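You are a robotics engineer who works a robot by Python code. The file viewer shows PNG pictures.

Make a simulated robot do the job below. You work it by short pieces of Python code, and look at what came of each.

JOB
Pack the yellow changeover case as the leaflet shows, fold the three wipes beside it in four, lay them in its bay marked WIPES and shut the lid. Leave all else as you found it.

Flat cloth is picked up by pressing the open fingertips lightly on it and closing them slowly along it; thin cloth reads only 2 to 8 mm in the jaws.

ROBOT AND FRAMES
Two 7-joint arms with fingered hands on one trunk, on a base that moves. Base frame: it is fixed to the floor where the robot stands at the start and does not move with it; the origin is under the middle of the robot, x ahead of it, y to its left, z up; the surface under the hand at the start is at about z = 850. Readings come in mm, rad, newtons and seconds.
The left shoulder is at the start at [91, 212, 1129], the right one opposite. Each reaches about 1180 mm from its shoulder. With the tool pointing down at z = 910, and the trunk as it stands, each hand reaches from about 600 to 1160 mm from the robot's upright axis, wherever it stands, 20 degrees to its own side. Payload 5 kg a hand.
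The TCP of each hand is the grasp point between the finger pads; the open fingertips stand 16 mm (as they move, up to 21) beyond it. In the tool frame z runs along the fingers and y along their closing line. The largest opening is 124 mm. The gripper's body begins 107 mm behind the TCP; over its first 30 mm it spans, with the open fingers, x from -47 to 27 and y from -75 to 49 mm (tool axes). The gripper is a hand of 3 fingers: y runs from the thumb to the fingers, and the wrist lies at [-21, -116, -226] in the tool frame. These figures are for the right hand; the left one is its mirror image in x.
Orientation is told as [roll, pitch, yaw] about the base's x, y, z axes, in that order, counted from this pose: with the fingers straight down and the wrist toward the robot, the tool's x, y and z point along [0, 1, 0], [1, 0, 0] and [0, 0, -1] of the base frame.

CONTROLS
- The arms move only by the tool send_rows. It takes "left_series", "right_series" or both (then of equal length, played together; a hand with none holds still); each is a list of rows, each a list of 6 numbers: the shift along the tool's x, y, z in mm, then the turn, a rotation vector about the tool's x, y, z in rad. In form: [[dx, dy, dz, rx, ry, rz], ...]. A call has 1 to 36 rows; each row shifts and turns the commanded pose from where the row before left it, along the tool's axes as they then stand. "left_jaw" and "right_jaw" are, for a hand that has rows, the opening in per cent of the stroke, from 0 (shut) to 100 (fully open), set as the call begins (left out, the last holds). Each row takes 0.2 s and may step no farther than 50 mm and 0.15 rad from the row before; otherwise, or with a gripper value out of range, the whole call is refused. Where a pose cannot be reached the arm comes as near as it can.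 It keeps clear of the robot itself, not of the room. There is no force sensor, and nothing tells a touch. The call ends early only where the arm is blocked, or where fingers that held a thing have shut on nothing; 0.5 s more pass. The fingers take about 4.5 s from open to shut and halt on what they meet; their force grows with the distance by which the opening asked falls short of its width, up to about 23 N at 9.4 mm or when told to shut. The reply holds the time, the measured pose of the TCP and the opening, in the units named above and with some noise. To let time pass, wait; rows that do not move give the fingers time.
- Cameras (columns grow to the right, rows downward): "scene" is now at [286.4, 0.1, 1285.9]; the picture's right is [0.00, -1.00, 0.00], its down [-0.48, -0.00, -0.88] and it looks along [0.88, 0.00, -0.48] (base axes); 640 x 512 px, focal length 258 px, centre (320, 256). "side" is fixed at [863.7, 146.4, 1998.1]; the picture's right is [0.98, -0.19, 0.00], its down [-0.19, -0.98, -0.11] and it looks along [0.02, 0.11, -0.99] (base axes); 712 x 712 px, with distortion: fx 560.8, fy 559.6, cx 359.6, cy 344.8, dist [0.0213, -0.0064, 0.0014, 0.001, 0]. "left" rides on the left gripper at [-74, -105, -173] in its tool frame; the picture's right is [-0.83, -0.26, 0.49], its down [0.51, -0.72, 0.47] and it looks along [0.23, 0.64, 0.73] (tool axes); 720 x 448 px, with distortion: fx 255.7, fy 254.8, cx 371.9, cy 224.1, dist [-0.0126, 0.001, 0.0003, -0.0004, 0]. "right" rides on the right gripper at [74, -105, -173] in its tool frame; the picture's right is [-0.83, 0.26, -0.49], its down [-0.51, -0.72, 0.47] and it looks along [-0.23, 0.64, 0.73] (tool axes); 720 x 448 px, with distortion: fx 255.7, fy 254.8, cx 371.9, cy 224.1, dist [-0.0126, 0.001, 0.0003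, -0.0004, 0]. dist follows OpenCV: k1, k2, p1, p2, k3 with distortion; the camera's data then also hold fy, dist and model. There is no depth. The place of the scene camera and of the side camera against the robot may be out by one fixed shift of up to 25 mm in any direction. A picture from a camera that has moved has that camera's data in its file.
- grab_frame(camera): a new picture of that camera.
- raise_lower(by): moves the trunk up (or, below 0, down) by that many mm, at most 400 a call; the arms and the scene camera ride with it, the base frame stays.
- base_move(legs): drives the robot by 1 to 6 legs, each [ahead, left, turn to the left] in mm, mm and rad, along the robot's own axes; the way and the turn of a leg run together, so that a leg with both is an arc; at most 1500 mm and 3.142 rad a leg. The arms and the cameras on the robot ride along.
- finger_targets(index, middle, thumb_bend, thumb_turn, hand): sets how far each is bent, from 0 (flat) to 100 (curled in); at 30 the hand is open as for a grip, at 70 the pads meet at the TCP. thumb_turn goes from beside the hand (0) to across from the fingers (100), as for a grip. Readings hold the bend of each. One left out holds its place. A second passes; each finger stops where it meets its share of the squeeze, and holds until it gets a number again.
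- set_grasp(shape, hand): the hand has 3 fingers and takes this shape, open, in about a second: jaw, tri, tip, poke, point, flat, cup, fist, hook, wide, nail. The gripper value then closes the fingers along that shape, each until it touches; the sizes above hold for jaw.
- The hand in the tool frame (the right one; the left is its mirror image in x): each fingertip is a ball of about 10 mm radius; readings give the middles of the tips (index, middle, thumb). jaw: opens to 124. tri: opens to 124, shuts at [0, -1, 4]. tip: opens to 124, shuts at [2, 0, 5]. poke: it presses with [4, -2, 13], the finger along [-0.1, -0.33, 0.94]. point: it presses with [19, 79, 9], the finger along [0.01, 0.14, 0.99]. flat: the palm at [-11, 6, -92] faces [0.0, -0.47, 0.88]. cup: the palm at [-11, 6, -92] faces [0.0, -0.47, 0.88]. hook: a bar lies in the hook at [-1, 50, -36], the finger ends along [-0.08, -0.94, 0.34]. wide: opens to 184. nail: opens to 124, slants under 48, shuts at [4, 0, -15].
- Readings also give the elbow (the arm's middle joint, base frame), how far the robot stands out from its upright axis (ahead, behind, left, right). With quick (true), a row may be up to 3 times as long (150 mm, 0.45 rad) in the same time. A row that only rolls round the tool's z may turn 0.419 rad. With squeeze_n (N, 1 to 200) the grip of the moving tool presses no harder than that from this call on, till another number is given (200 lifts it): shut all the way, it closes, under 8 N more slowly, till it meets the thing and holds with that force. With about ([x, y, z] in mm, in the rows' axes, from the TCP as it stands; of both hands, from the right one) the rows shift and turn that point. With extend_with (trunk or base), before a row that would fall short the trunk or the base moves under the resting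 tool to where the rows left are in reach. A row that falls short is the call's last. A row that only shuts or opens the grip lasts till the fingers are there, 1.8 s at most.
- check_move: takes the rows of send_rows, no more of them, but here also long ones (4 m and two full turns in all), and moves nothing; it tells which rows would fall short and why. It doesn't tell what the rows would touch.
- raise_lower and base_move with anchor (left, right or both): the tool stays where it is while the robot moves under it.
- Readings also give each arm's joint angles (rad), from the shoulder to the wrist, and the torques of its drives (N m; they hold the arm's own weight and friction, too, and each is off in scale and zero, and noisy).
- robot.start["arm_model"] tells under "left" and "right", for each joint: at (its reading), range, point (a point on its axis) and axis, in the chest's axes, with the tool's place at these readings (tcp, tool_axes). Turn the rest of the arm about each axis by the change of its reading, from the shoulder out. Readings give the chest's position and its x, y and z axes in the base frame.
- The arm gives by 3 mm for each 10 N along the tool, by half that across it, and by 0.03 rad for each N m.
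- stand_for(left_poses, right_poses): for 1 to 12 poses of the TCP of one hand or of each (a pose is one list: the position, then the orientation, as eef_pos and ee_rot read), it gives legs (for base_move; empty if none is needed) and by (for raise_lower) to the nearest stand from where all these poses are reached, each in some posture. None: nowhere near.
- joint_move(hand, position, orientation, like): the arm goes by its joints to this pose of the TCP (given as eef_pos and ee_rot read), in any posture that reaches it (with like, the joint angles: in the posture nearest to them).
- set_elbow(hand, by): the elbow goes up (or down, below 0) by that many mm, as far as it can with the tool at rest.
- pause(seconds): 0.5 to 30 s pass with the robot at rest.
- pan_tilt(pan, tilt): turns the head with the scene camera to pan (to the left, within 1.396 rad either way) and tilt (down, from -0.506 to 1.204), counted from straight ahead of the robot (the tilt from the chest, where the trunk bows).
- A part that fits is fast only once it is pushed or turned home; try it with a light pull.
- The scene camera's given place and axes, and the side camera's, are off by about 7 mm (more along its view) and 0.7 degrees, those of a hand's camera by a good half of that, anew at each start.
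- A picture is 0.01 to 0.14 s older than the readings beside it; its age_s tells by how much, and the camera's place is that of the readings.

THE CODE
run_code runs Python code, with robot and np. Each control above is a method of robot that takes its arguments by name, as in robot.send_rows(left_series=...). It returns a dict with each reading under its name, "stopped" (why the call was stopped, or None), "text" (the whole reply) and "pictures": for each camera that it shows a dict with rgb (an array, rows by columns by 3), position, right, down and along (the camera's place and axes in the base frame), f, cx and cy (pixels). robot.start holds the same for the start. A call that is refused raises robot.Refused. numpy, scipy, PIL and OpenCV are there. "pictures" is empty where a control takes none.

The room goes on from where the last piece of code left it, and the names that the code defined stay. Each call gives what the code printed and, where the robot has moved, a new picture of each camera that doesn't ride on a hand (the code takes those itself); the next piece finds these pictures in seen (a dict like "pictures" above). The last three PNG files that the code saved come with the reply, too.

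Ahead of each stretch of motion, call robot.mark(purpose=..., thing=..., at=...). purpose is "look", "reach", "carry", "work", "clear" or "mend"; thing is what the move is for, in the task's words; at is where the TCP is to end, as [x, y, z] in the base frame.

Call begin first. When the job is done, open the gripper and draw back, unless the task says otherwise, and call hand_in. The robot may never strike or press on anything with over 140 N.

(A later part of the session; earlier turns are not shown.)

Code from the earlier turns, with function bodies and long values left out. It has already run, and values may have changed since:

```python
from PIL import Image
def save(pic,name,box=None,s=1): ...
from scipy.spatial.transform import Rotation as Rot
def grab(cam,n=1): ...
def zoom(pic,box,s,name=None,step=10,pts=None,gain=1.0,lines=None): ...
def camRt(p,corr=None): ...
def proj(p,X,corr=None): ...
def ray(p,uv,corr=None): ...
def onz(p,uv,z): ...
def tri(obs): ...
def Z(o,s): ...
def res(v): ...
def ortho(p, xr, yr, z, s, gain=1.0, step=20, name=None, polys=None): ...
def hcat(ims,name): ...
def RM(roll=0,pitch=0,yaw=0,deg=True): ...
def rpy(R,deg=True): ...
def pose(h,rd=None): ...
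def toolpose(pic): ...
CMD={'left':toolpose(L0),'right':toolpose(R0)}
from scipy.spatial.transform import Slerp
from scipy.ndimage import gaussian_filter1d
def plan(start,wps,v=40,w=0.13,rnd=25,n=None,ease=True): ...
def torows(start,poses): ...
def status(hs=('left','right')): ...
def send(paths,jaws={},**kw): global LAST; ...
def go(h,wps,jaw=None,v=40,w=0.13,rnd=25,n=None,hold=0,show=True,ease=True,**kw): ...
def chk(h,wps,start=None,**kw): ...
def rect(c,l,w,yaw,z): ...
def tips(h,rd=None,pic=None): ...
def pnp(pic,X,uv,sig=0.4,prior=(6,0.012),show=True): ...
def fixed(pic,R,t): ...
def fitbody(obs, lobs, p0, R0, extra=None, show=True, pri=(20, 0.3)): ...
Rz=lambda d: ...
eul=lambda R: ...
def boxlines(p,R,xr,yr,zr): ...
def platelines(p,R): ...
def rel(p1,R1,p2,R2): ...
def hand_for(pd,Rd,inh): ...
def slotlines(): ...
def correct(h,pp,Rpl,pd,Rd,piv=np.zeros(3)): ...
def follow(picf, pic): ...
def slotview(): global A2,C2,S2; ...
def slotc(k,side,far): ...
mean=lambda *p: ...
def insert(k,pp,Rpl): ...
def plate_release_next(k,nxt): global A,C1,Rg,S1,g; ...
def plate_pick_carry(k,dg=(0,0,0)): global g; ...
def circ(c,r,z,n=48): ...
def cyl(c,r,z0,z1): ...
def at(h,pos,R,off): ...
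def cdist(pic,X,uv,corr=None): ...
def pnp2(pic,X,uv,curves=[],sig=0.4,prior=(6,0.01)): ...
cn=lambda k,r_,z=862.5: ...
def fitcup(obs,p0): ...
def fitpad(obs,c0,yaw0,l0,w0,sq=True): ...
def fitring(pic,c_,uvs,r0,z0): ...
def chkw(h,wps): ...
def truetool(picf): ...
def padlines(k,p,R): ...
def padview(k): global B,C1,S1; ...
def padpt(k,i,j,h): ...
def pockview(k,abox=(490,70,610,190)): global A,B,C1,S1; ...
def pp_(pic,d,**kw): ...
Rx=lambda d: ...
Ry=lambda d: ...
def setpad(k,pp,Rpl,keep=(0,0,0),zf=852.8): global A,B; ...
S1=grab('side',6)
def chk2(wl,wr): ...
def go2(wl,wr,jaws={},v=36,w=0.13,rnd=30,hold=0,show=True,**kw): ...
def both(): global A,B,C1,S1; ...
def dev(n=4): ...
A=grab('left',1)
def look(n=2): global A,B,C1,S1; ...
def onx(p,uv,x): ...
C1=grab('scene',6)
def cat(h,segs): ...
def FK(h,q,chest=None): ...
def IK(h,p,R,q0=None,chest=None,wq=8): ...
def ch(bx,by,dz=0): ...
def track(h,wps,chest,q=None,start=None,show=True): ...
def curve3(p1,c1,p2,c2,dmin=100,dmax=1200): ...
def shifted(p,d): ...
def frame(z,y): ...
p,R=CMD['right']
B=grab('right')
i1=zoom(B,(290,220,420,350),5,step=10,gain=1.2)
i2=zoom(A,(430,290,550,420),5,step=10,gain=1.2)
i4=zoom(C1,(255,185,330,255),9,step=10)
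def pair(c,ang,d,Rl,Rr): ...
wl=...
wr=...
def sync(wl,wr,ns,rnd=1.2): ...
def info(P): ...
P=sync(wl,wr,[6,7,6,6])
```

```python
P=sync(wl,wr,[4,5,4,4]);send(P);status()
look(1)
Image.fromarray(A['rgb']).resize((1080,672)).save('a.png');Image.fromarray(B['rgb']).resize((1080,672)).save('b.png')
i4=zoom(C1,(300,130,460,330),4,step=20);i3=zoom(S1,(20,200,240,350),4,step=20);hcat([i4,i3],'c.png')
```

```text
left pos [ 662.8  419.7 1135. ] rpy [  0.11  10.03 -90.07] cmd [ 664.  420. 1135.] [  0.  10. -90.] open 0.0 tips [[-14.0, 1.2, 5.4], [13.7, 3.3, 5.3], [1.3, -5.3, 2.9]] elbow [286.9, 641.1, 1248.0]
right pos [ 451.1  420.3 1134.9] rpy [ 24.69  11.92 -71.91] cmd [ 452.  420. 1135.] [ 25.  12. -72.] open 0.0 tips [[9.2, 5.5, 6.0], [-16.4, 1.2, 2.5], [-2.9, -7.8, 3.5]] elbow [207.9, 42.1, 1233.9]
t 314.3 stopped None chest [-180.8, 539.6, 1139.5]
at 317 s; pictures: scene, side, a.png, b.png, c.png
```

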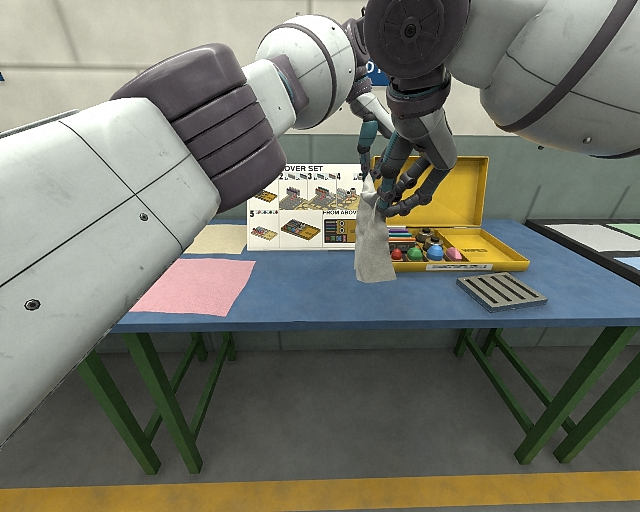

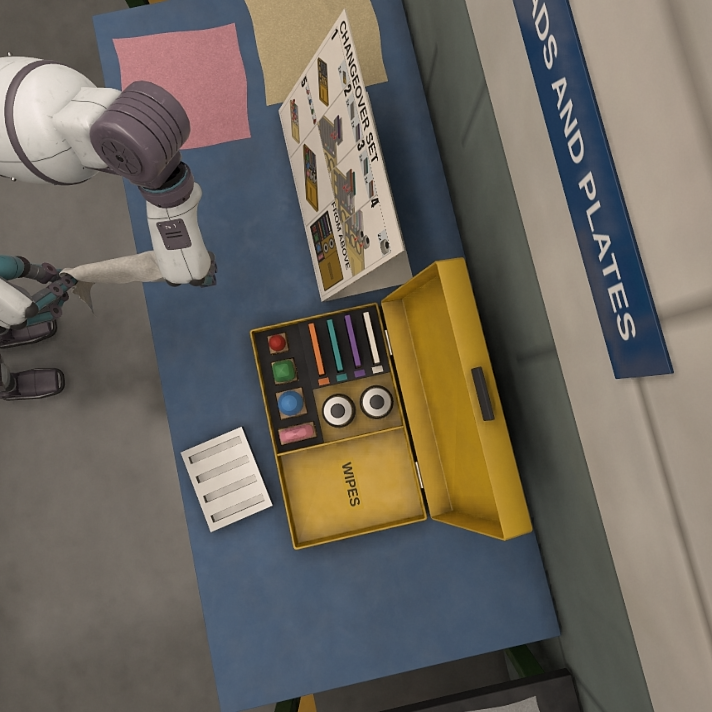

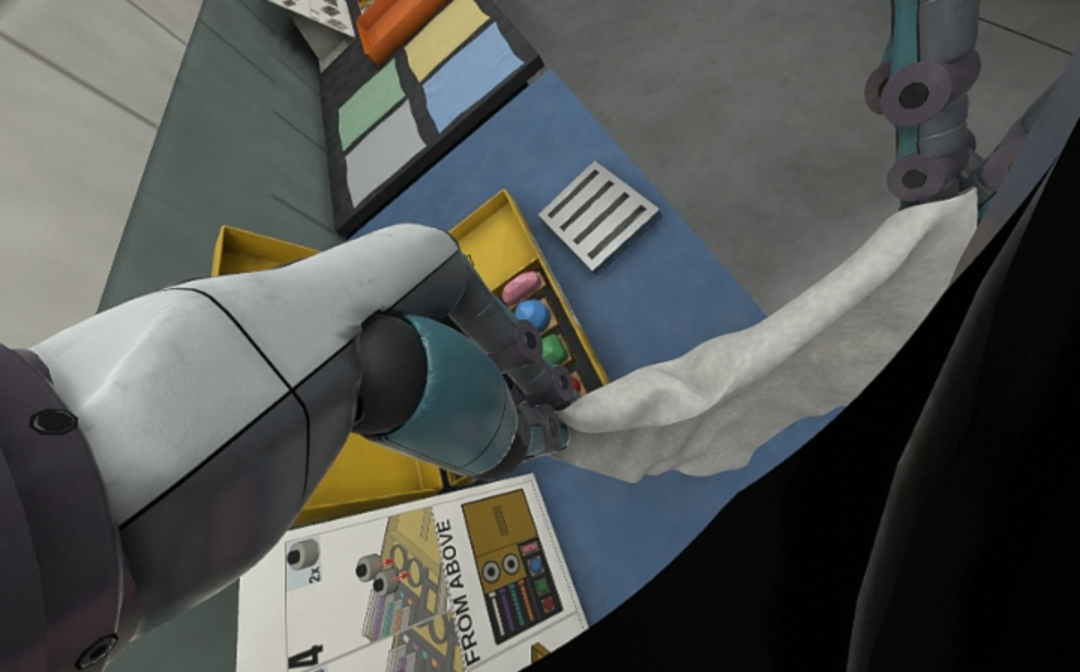

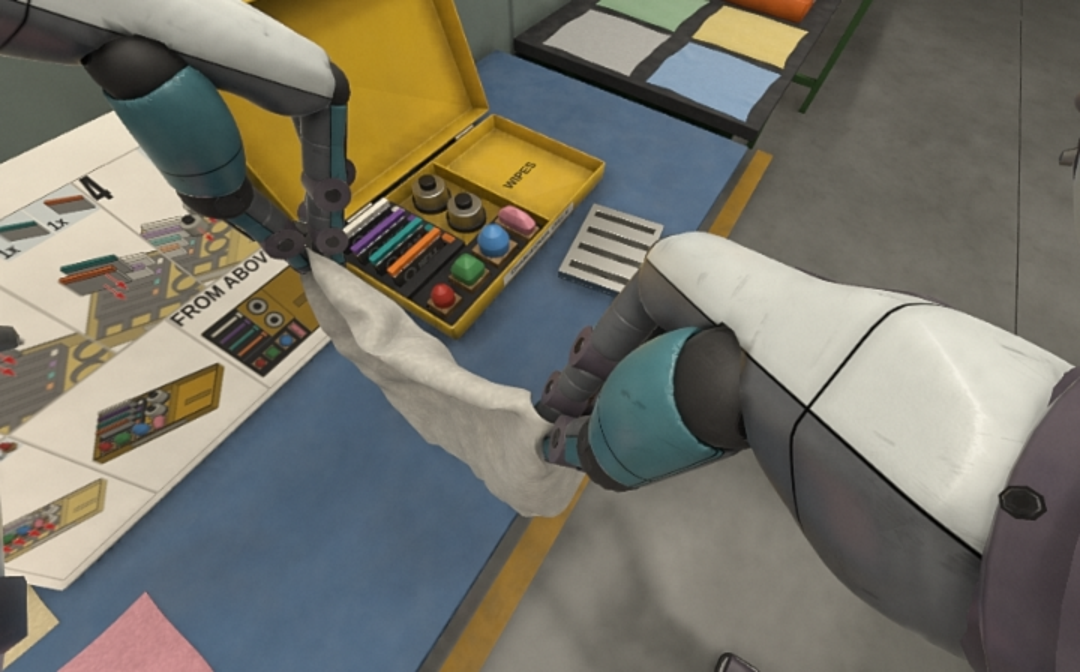

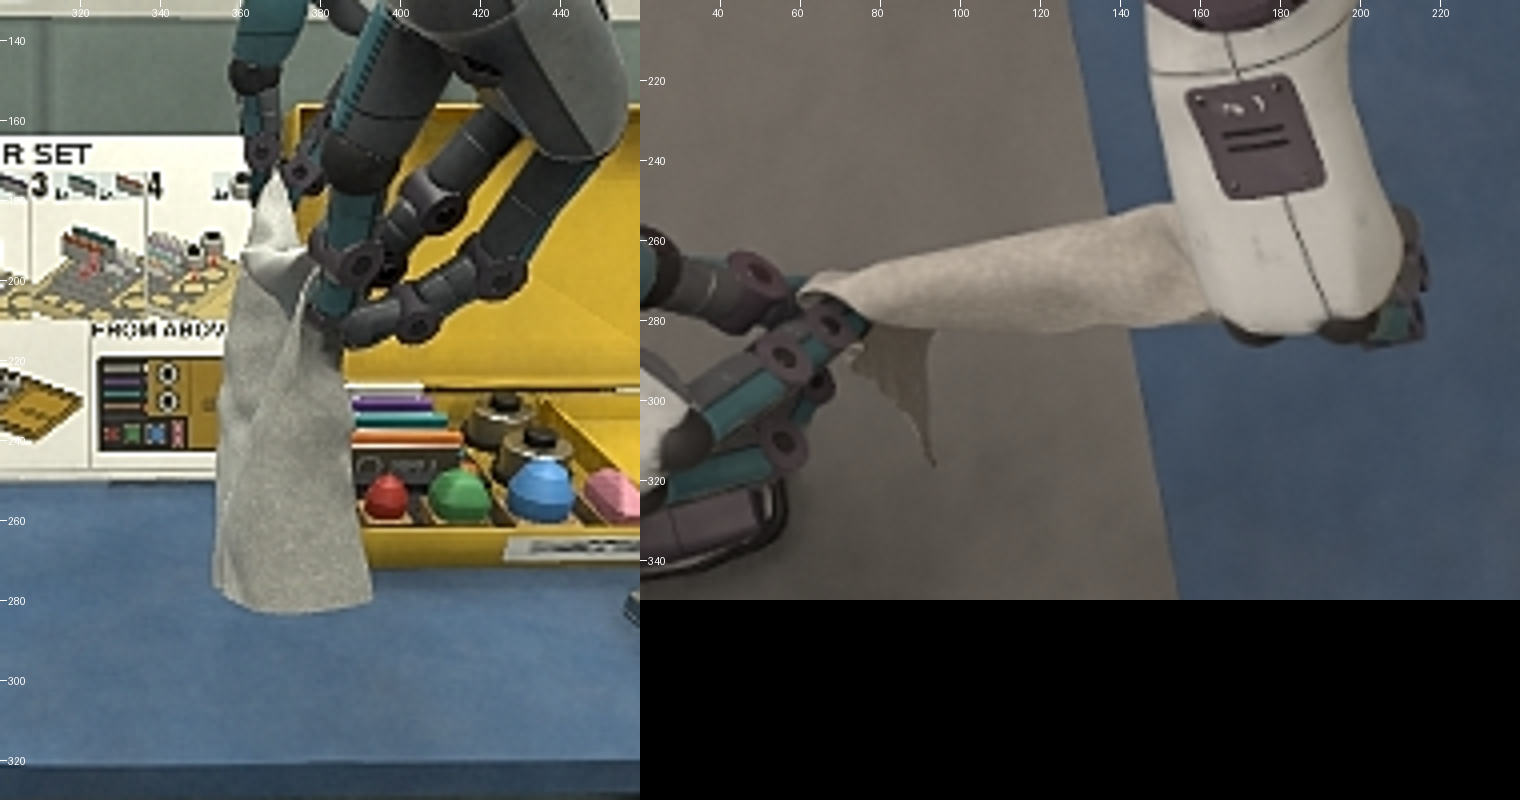

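```python
look(2)
S2=shifted(S1,[0,-8,0])
zoom(A,(350,100,700,340),3.2,'a.png',step=20,gain=1.1)
zoom(B,(170,140,410,360),4.2,'b.png',step=20,gain=1.1)
X=tri([(C1,(392.7,279.8)),(S2,(93.6,316.5))]);print(X,[proj(q,X) for q in (C1,S2,A,B)])
print(tips('left',pic=A),tips('right',pic=B))
for uv in [(330,320.5),(400,320),(250,322)]: print(onz(C1,uv,846))
```

```text
[424.04 392.57 991.1 ] [array([394.87, 280.39]), array([ 94.01, 314.33]), array([589.11, 178.24]), array([397.93, 309.21])]
[[ 649.4   421.1  1128.85]
 [ 677.1   419.01 1128.55]
 [ 664.71  427.05 1132.45]] [[ 462.84  419.47 1131.86]
 [ 437.54  417.23 1125.47]
 [ 447.16  428.61 1131.95]]
[469.01 511.25 846.  ]
[473.03 346.72 846.  ]
[461.44 696.23 846.  ]
at 318 s; pictures: a.png, b.png
```

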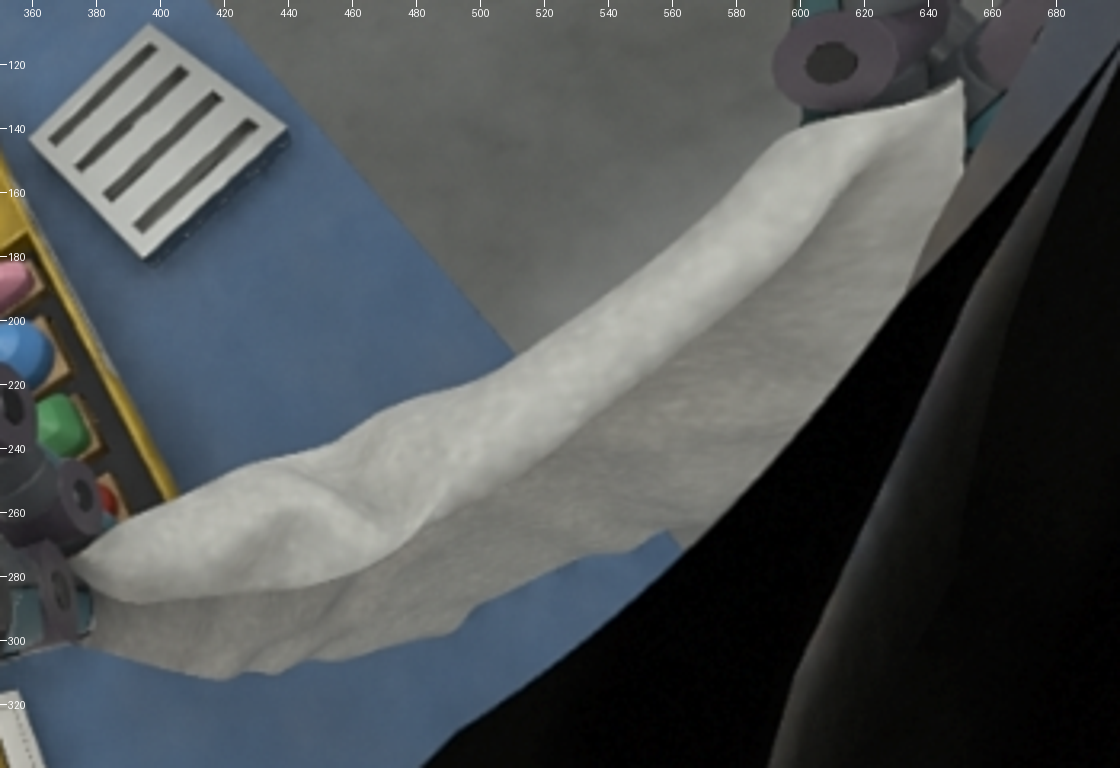

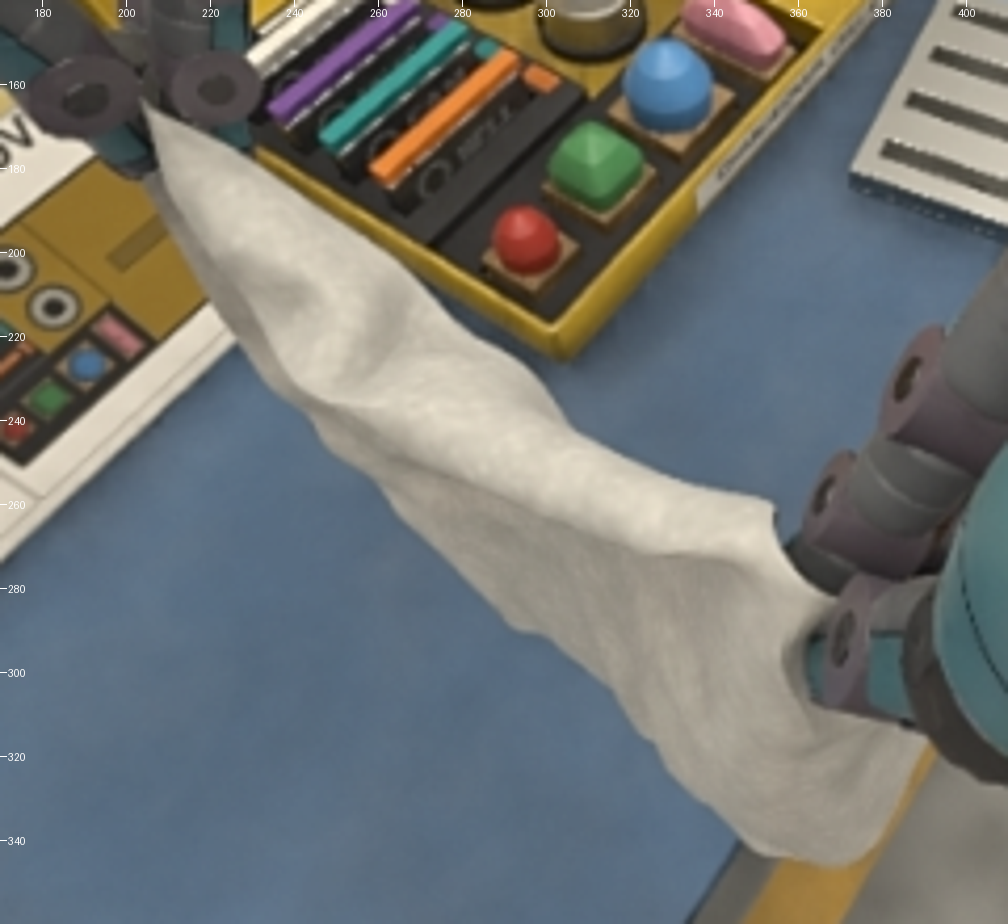

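```python
cA=[(380,302),(400,308),(420,312),(440,309),(470,303),(495,297),(500,288),(535,273),(548,271),(558,266)]
cB=[(205,182),(225,220),(235,232),(245,241),(249,249),(260,255),(264,262),(291,289),(300,292),(314,303),(325,316),(331,327),(350,343),(370,346),(390,316)]
print(curve3(A,cA,B,cB,150,560))
i1=zoom(A,(380,230,600,340),5,step=20,gain=0.8);i1.save('a.png')
a=B['rgb'][140:360,170:410].astype(float);g=a.mean(2);g=np.clip((g-130)*2.6,0,255).astype(np.uint8)
Image.fromarray(g).resize((1008,924),Image.BICUBIC).save('b.png')
zoom(C1,(340,160,410,295),7,'c.png',step=10)
```

```text
[[ 685.48  427.79 1072.65    0.17]
 [ 678.27  435.49 1039.69    0.11]
 [ 678.06  436.44  962.49    0.14]
 [ 659.22  437.88  916.45    0.01]
 [ 619.68  442.15  860.84    0.09]
 [ 579.01  441.21  766.71    4.32]
 [ 564.64  436.38  817.21    0.03]
 [ 517.02  447.73  897.82    0.11]
 [ 503.13  453.4   905.18    0.01]
 [ 495.59  455.81  932.53    0.14]]
at 318 s; pictures: a.png, b.png, c.png
```

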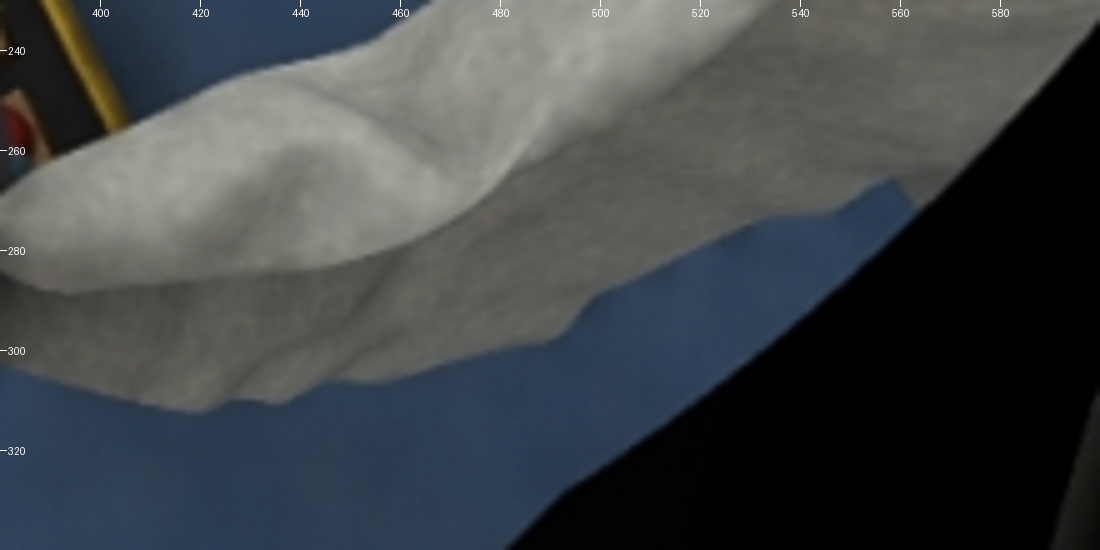

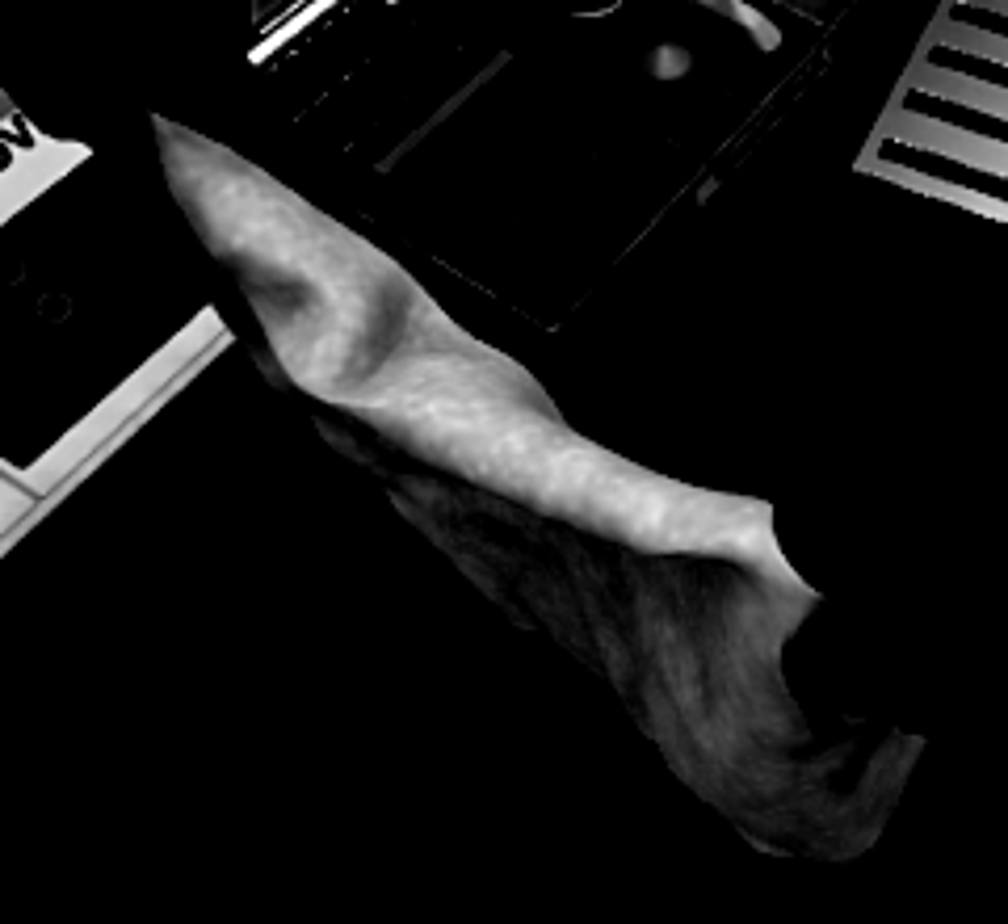

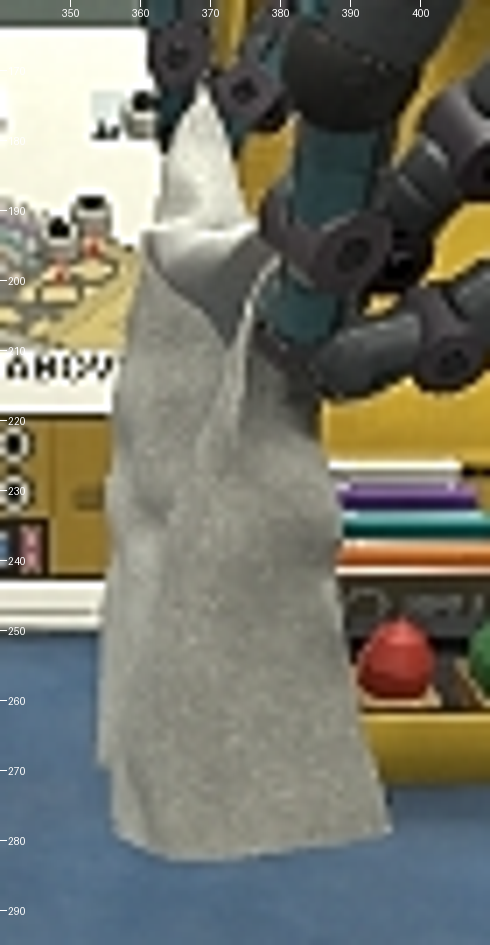

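```python
robot.mark(purpose='mend',thing='white wipe, neighbouring corner',at=[560,560,1075])
wl=[([660,510,1225],RM(0,0,-88)),([660,580,1280],RM(0,-5,-85))]
wr=[([470,490,1110],RM(50,8,-72)),([545,560,1080],RM(78,0,-70))]
P=sync(wl,wr,[6,6]);r=info(P)
track('right',wr,None)
```

```text
left 15 max step 20.2 mm 0.028 rad
right 15 max step 16.9 mm 0.080 rad
dist [211, 209, 208, 208, 210, 214, 218, 220, 219, 219, 220, 223, 227, 230, 231]
every row is in reach
right [ 470  490 1110] err 6.5 q [2.33, 0.62, -1.44, 2.19, 0.89, -1.96, 2.95] elbow [ 241.   80. 1199.] wrist [ 266.  519. 1255.]
right [ 545  560 1080] err 0.0 q [2.0, 0.45, -1.45, 2.08, 0.03, -1.93, 2.95] elbow [ 277.  152. 1058.] wrist [ 294.  592. 1106.]
at 318 s; pictures: scene, side
```

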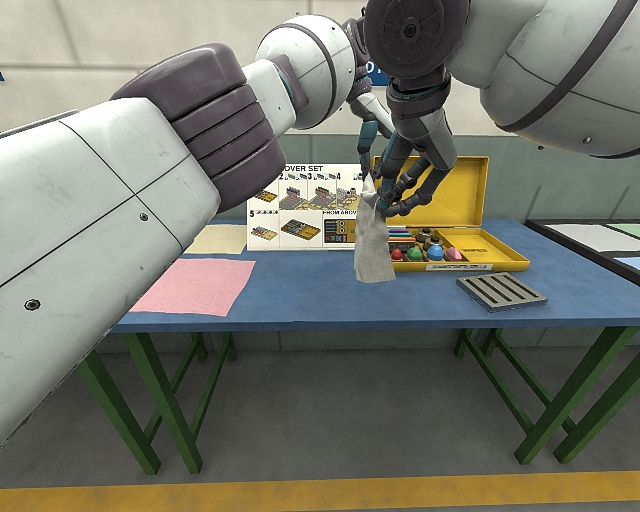

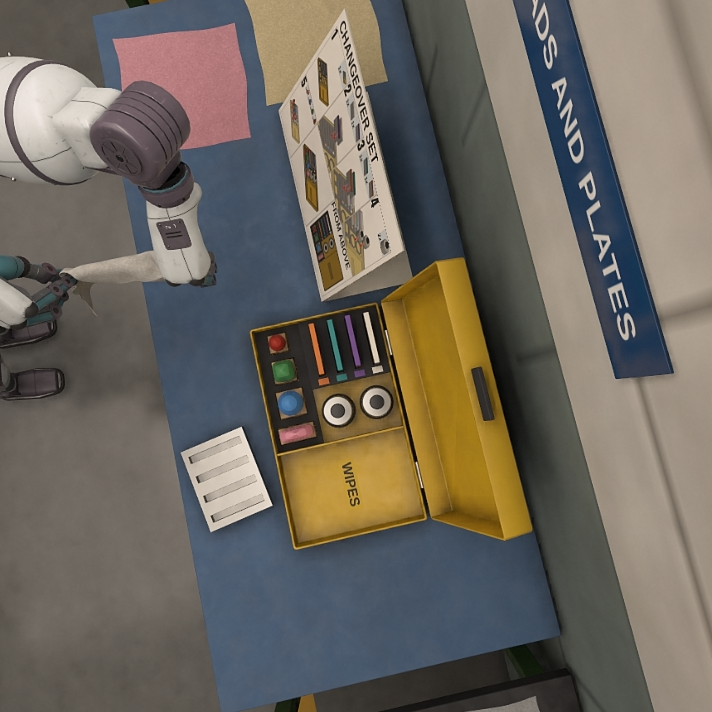

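```python
robot.mark(purpose='mend',thing='white wipe, spread it again',at=[560,560,1200])
wl=[([640,560,1170],RM(-3,3,-55)),([565,672,1200],RM(-8,0,-10))]
wr=[([488,410,1170],RM(28,6,-40)),([545,450,1200],RM(30,0,-3))]
P=sync(wl,wr,[6,6]);send(P);status()
look(2)
zoom(C1,(235,110,400,290),5.5,'c.png',step=20)
zoom(S1,(30,60,200,280),4.5,'b.png',step=20,gain=1.2)
i1=zoom(A,(330,60,720,448),2,step=0);i2=zoom(B,(60,60,450,448),2,step=0);hcat([i1,i2],'a.png')
```

```text
left pos [ 564.8  671.7 1199.6] rpy [ -8.31   0.23 -10.2 ] cmd [ 565.  672. 1200.] [ -8.   0. -10.] open 0.0 tips [[-14.0, 1.2, 5.4], [13.8, 2.2, 4.2], [1.3, -5.3, 2.9]] elbow [206.9, 1042.1, 1212.0]
right pos [ 544.7  450.  1199.6] rpy [29.79  0.11 -3.27] cmd [ 545.  450. 1200.] [30.  0. -3.] open 0.0 tips [[9.7, 4.5, 4.8], [-15.1, 2.7, 4.1], [-4.2, -5.8, 2.8]] elbow [176.1, -1.0, 1215.0]
t 320.9 stopped None chest [-180.7, 539.0, 1139.9]
at 322 s; pictures: scene, side, c.png, b.png, a.png
```

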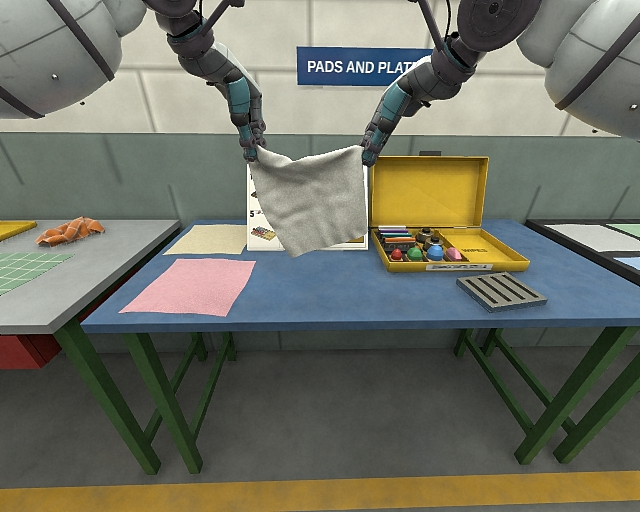

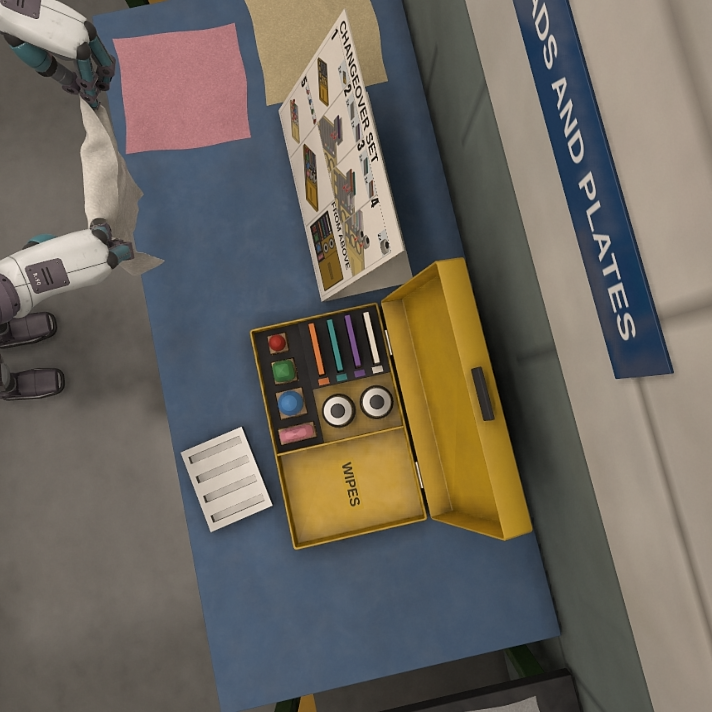

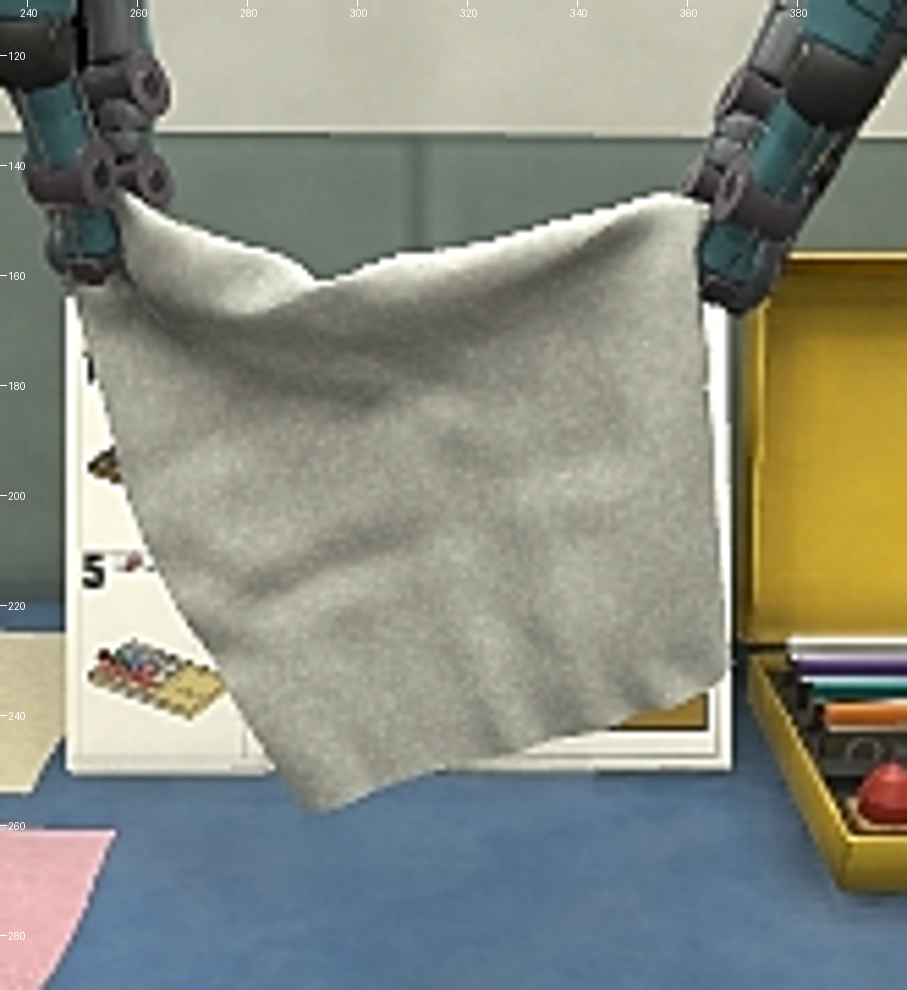

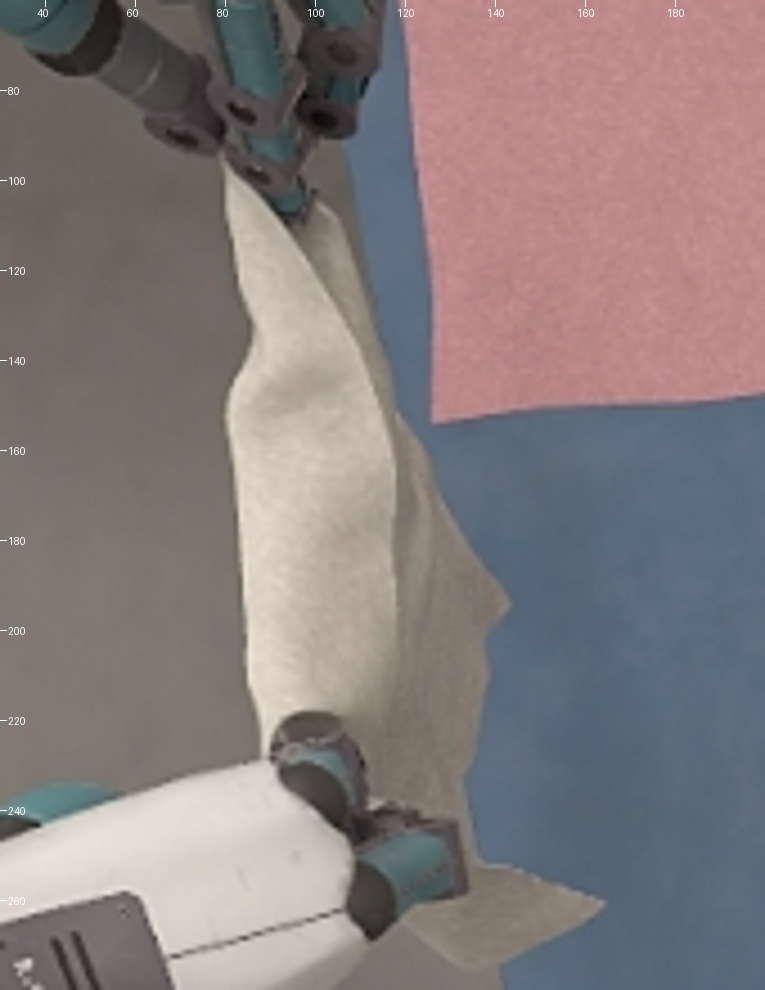

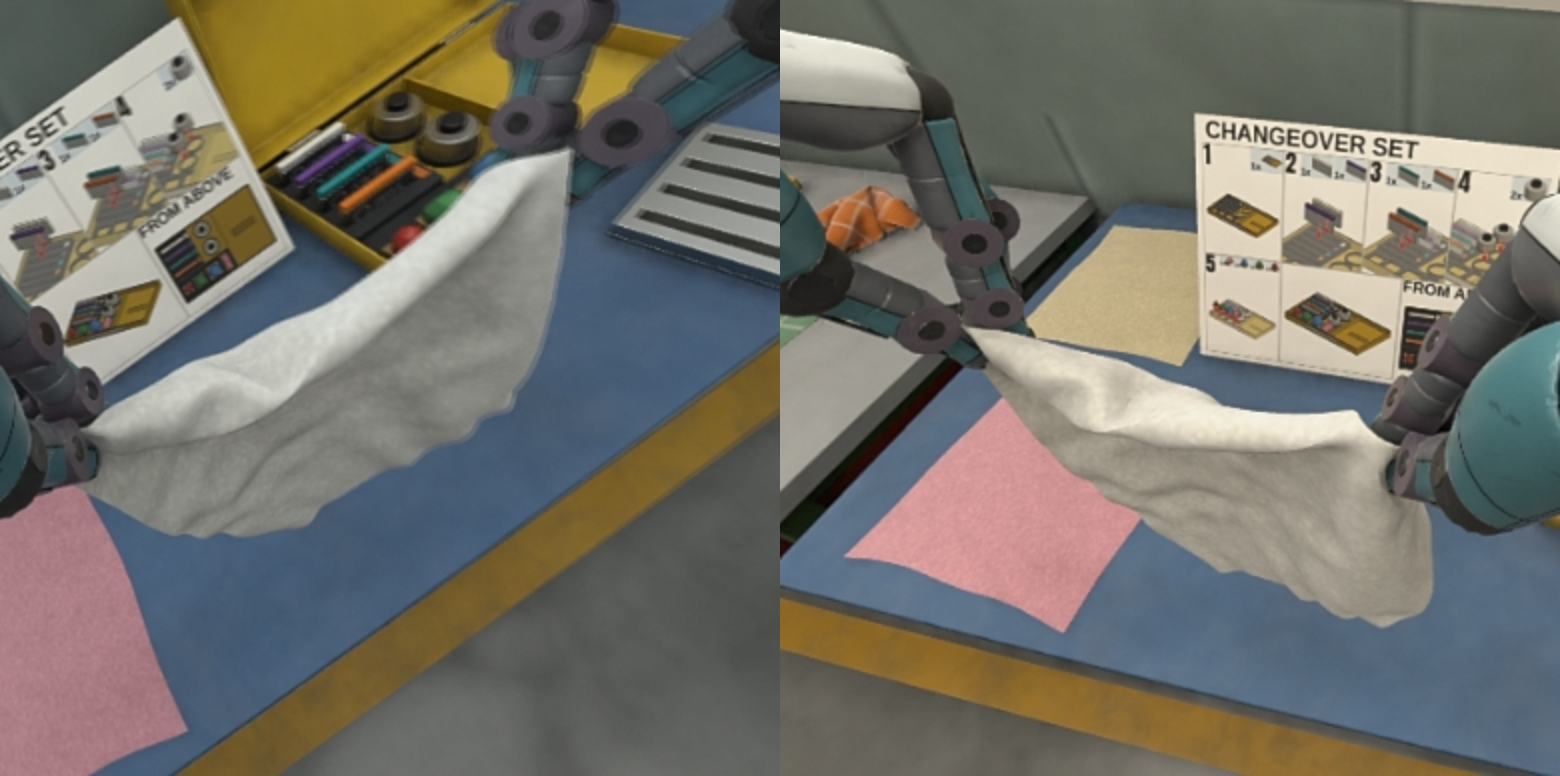

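```python
S2=shifted(S1,[0,-8,0])
Bc=tri([(C1,(293,258)),(S2,(143.5,194))]);print('B',Bc,[proj(q,Bc) for q in (C1,S2,A,B)])
print('C cand',[onz(S2,(164.5,260.5),z) for z in (960,1000,1040)],[proj(C1,onz(S2,(164.5,260.5),z)) for z in (960,1000,1040)])
pl_=tips('left',pic=A).mean(0);pr_=tips('right',pic=B).mean(0);print(pl_,pr_)
print('AB',np.linalg.norm(Bc-pl_),'B-right',np.linalg.norm(Bc-pr_))
for uv in [(257,144),(280,154),(293,161),(320,154),(355,144),(362,147),(364,190),(367,232),(345,242),(320,250),(262,205),(275,233)]: print(uv,onx(C1,uv,550).round(0))
zoom(A,(540,100,680,280),5,'a.png',step=20);zoom(B,(300,220,420,390),5.5,'b.png',step=20)
```

```text
B [539.41 602.64 974.9 ] [array([291.47, 257.34]), array([143.6 , 195.28]), array([475.67, 322.98]), array([274.69, 340.31])]
C cand [array([553.8, 476.8, 960. ]), array([ 565.54,  463.93, 1000.  ]), array([ 577.28,  451.05, 1040.  ])] [array([344.57, 260.34]), array([350.53, 243.33]), array([356.66, 225.81])]
[ 564.27  671.59 1195.07] [ 545.06  449.7  1194.22]
AB 232.04868397741026 B-right 267.4445715423346
(257, 144) [ 550.  659. 1217.]
(280, 154) [ 550.  616. 1200.]
(293, 161) [ 550.  591. 1187.]
(320, 154) [ 550.  538. 1200.]
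(355, 144) [ 550.  471. 1219.]
(362, 147) [ 550.  458. 1214.]
(364, 190) [ 550.  446. 1131.]
(367, 232) [ 550.  431. 1036.]
(345, 242) [ 550.  479. 1011.]
(320, 250) [550. 536. 989.]
(262, 205) [ 550.  661. 1097.]
(275, 233) [ 550.  638. 1032.]
at 322 s; pictures: a.png, b.png
```

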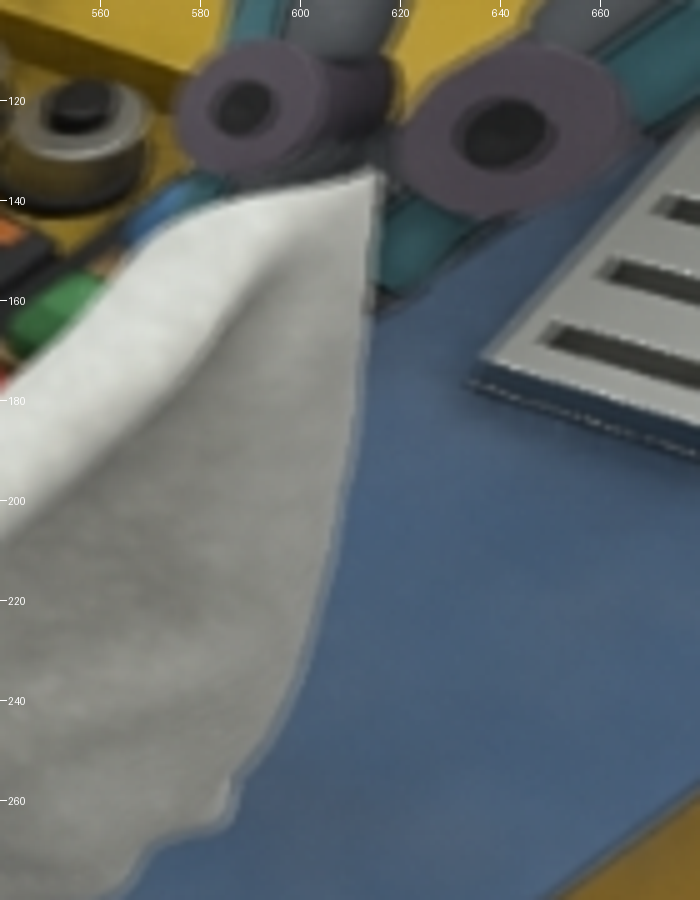

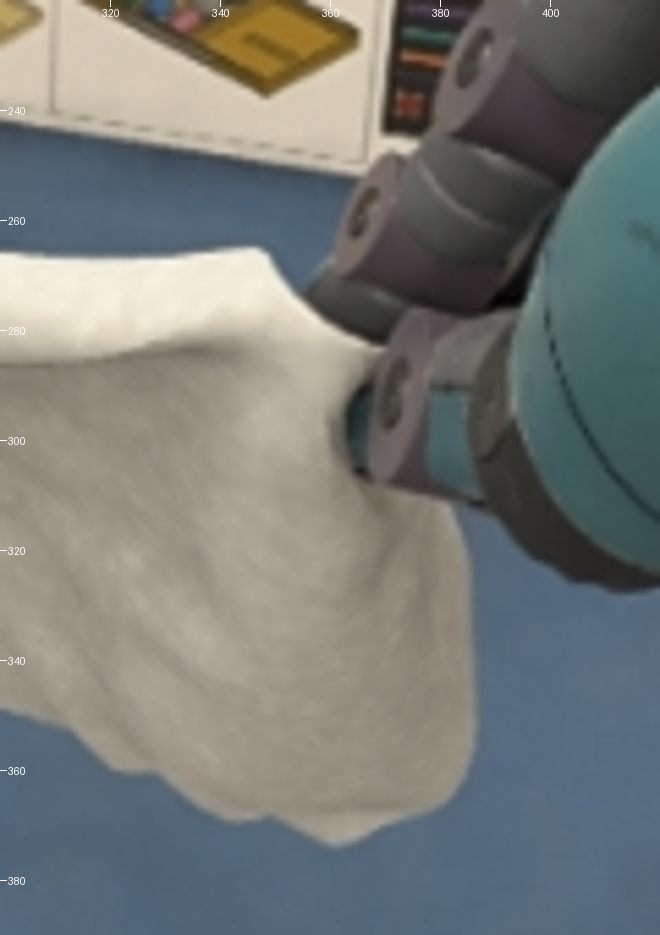

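```python
robot.mark(purpose='mend',thing='white wipe, neighbouring corner',at=[575,585,1075])
wl=[([610,650,1255],RM(-6,-5,-5)),([650,590,1290],RM(-5,-10,0))]
wr=[([535,500,1115],RM(58,0,-30)),([572,585,1078],RM(78,0,-62))]
P=sync(wl,wr,[6,6]);r=info(P)
if 'every row' in r['text']:
    send(P);status()
    look(1)
    zoom(C1,(245,90,380,290),5,'c.png',step=20)
    zoom(S1,(70,80,240,260),5,'b.png',step=20,gain=1.2)
    i1=zoom(A,(330,160,620,448),2.5,step=20);i2=zoom(B,(160,160,450,448),2.5,step=20);hcat([i1,i2],'a.png')
```

```text
left 15 max step 12.7 mm 0.021 rad
right 15 max step 15.8 mm 0.109 rad
dist [220, 215, 208, 204, 204, 207, 212, 212, 208, 206, 207, 211, 218, 224, 225]
every row is in reach
left pos [ 649.8  589.1 1290.1] rpy [-5.21 -9.68 -0.  ] cmd [ 650.  590. 1290.] [ -5. -10.   0.] open 0.0 tips [[-14.0, 1.2, 5.4], [13.8, 2.2, 4.2], [1.3, -5.3, 2.9]] elbow [253.0, 933.0, 1278.0]
right pos [ 571.4  585.1 1077.7] rpy [ 77.69   0.23 -61.88] cmd [ 572.  585. 1078.] [ 78.   0. -62.] open 0.0 tips [[7.5, 4.0, 4.5], [-15.1, 2.7, 4.1], [-4.2, -5.8, 2.8]] elbow [263.1, 157.0, 990.0]
t 325.2 stopped None chest [-180.7, 539.1, 1140.0]
at 327 s; pictures: scene, side, c.png, b.png, a.png
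```

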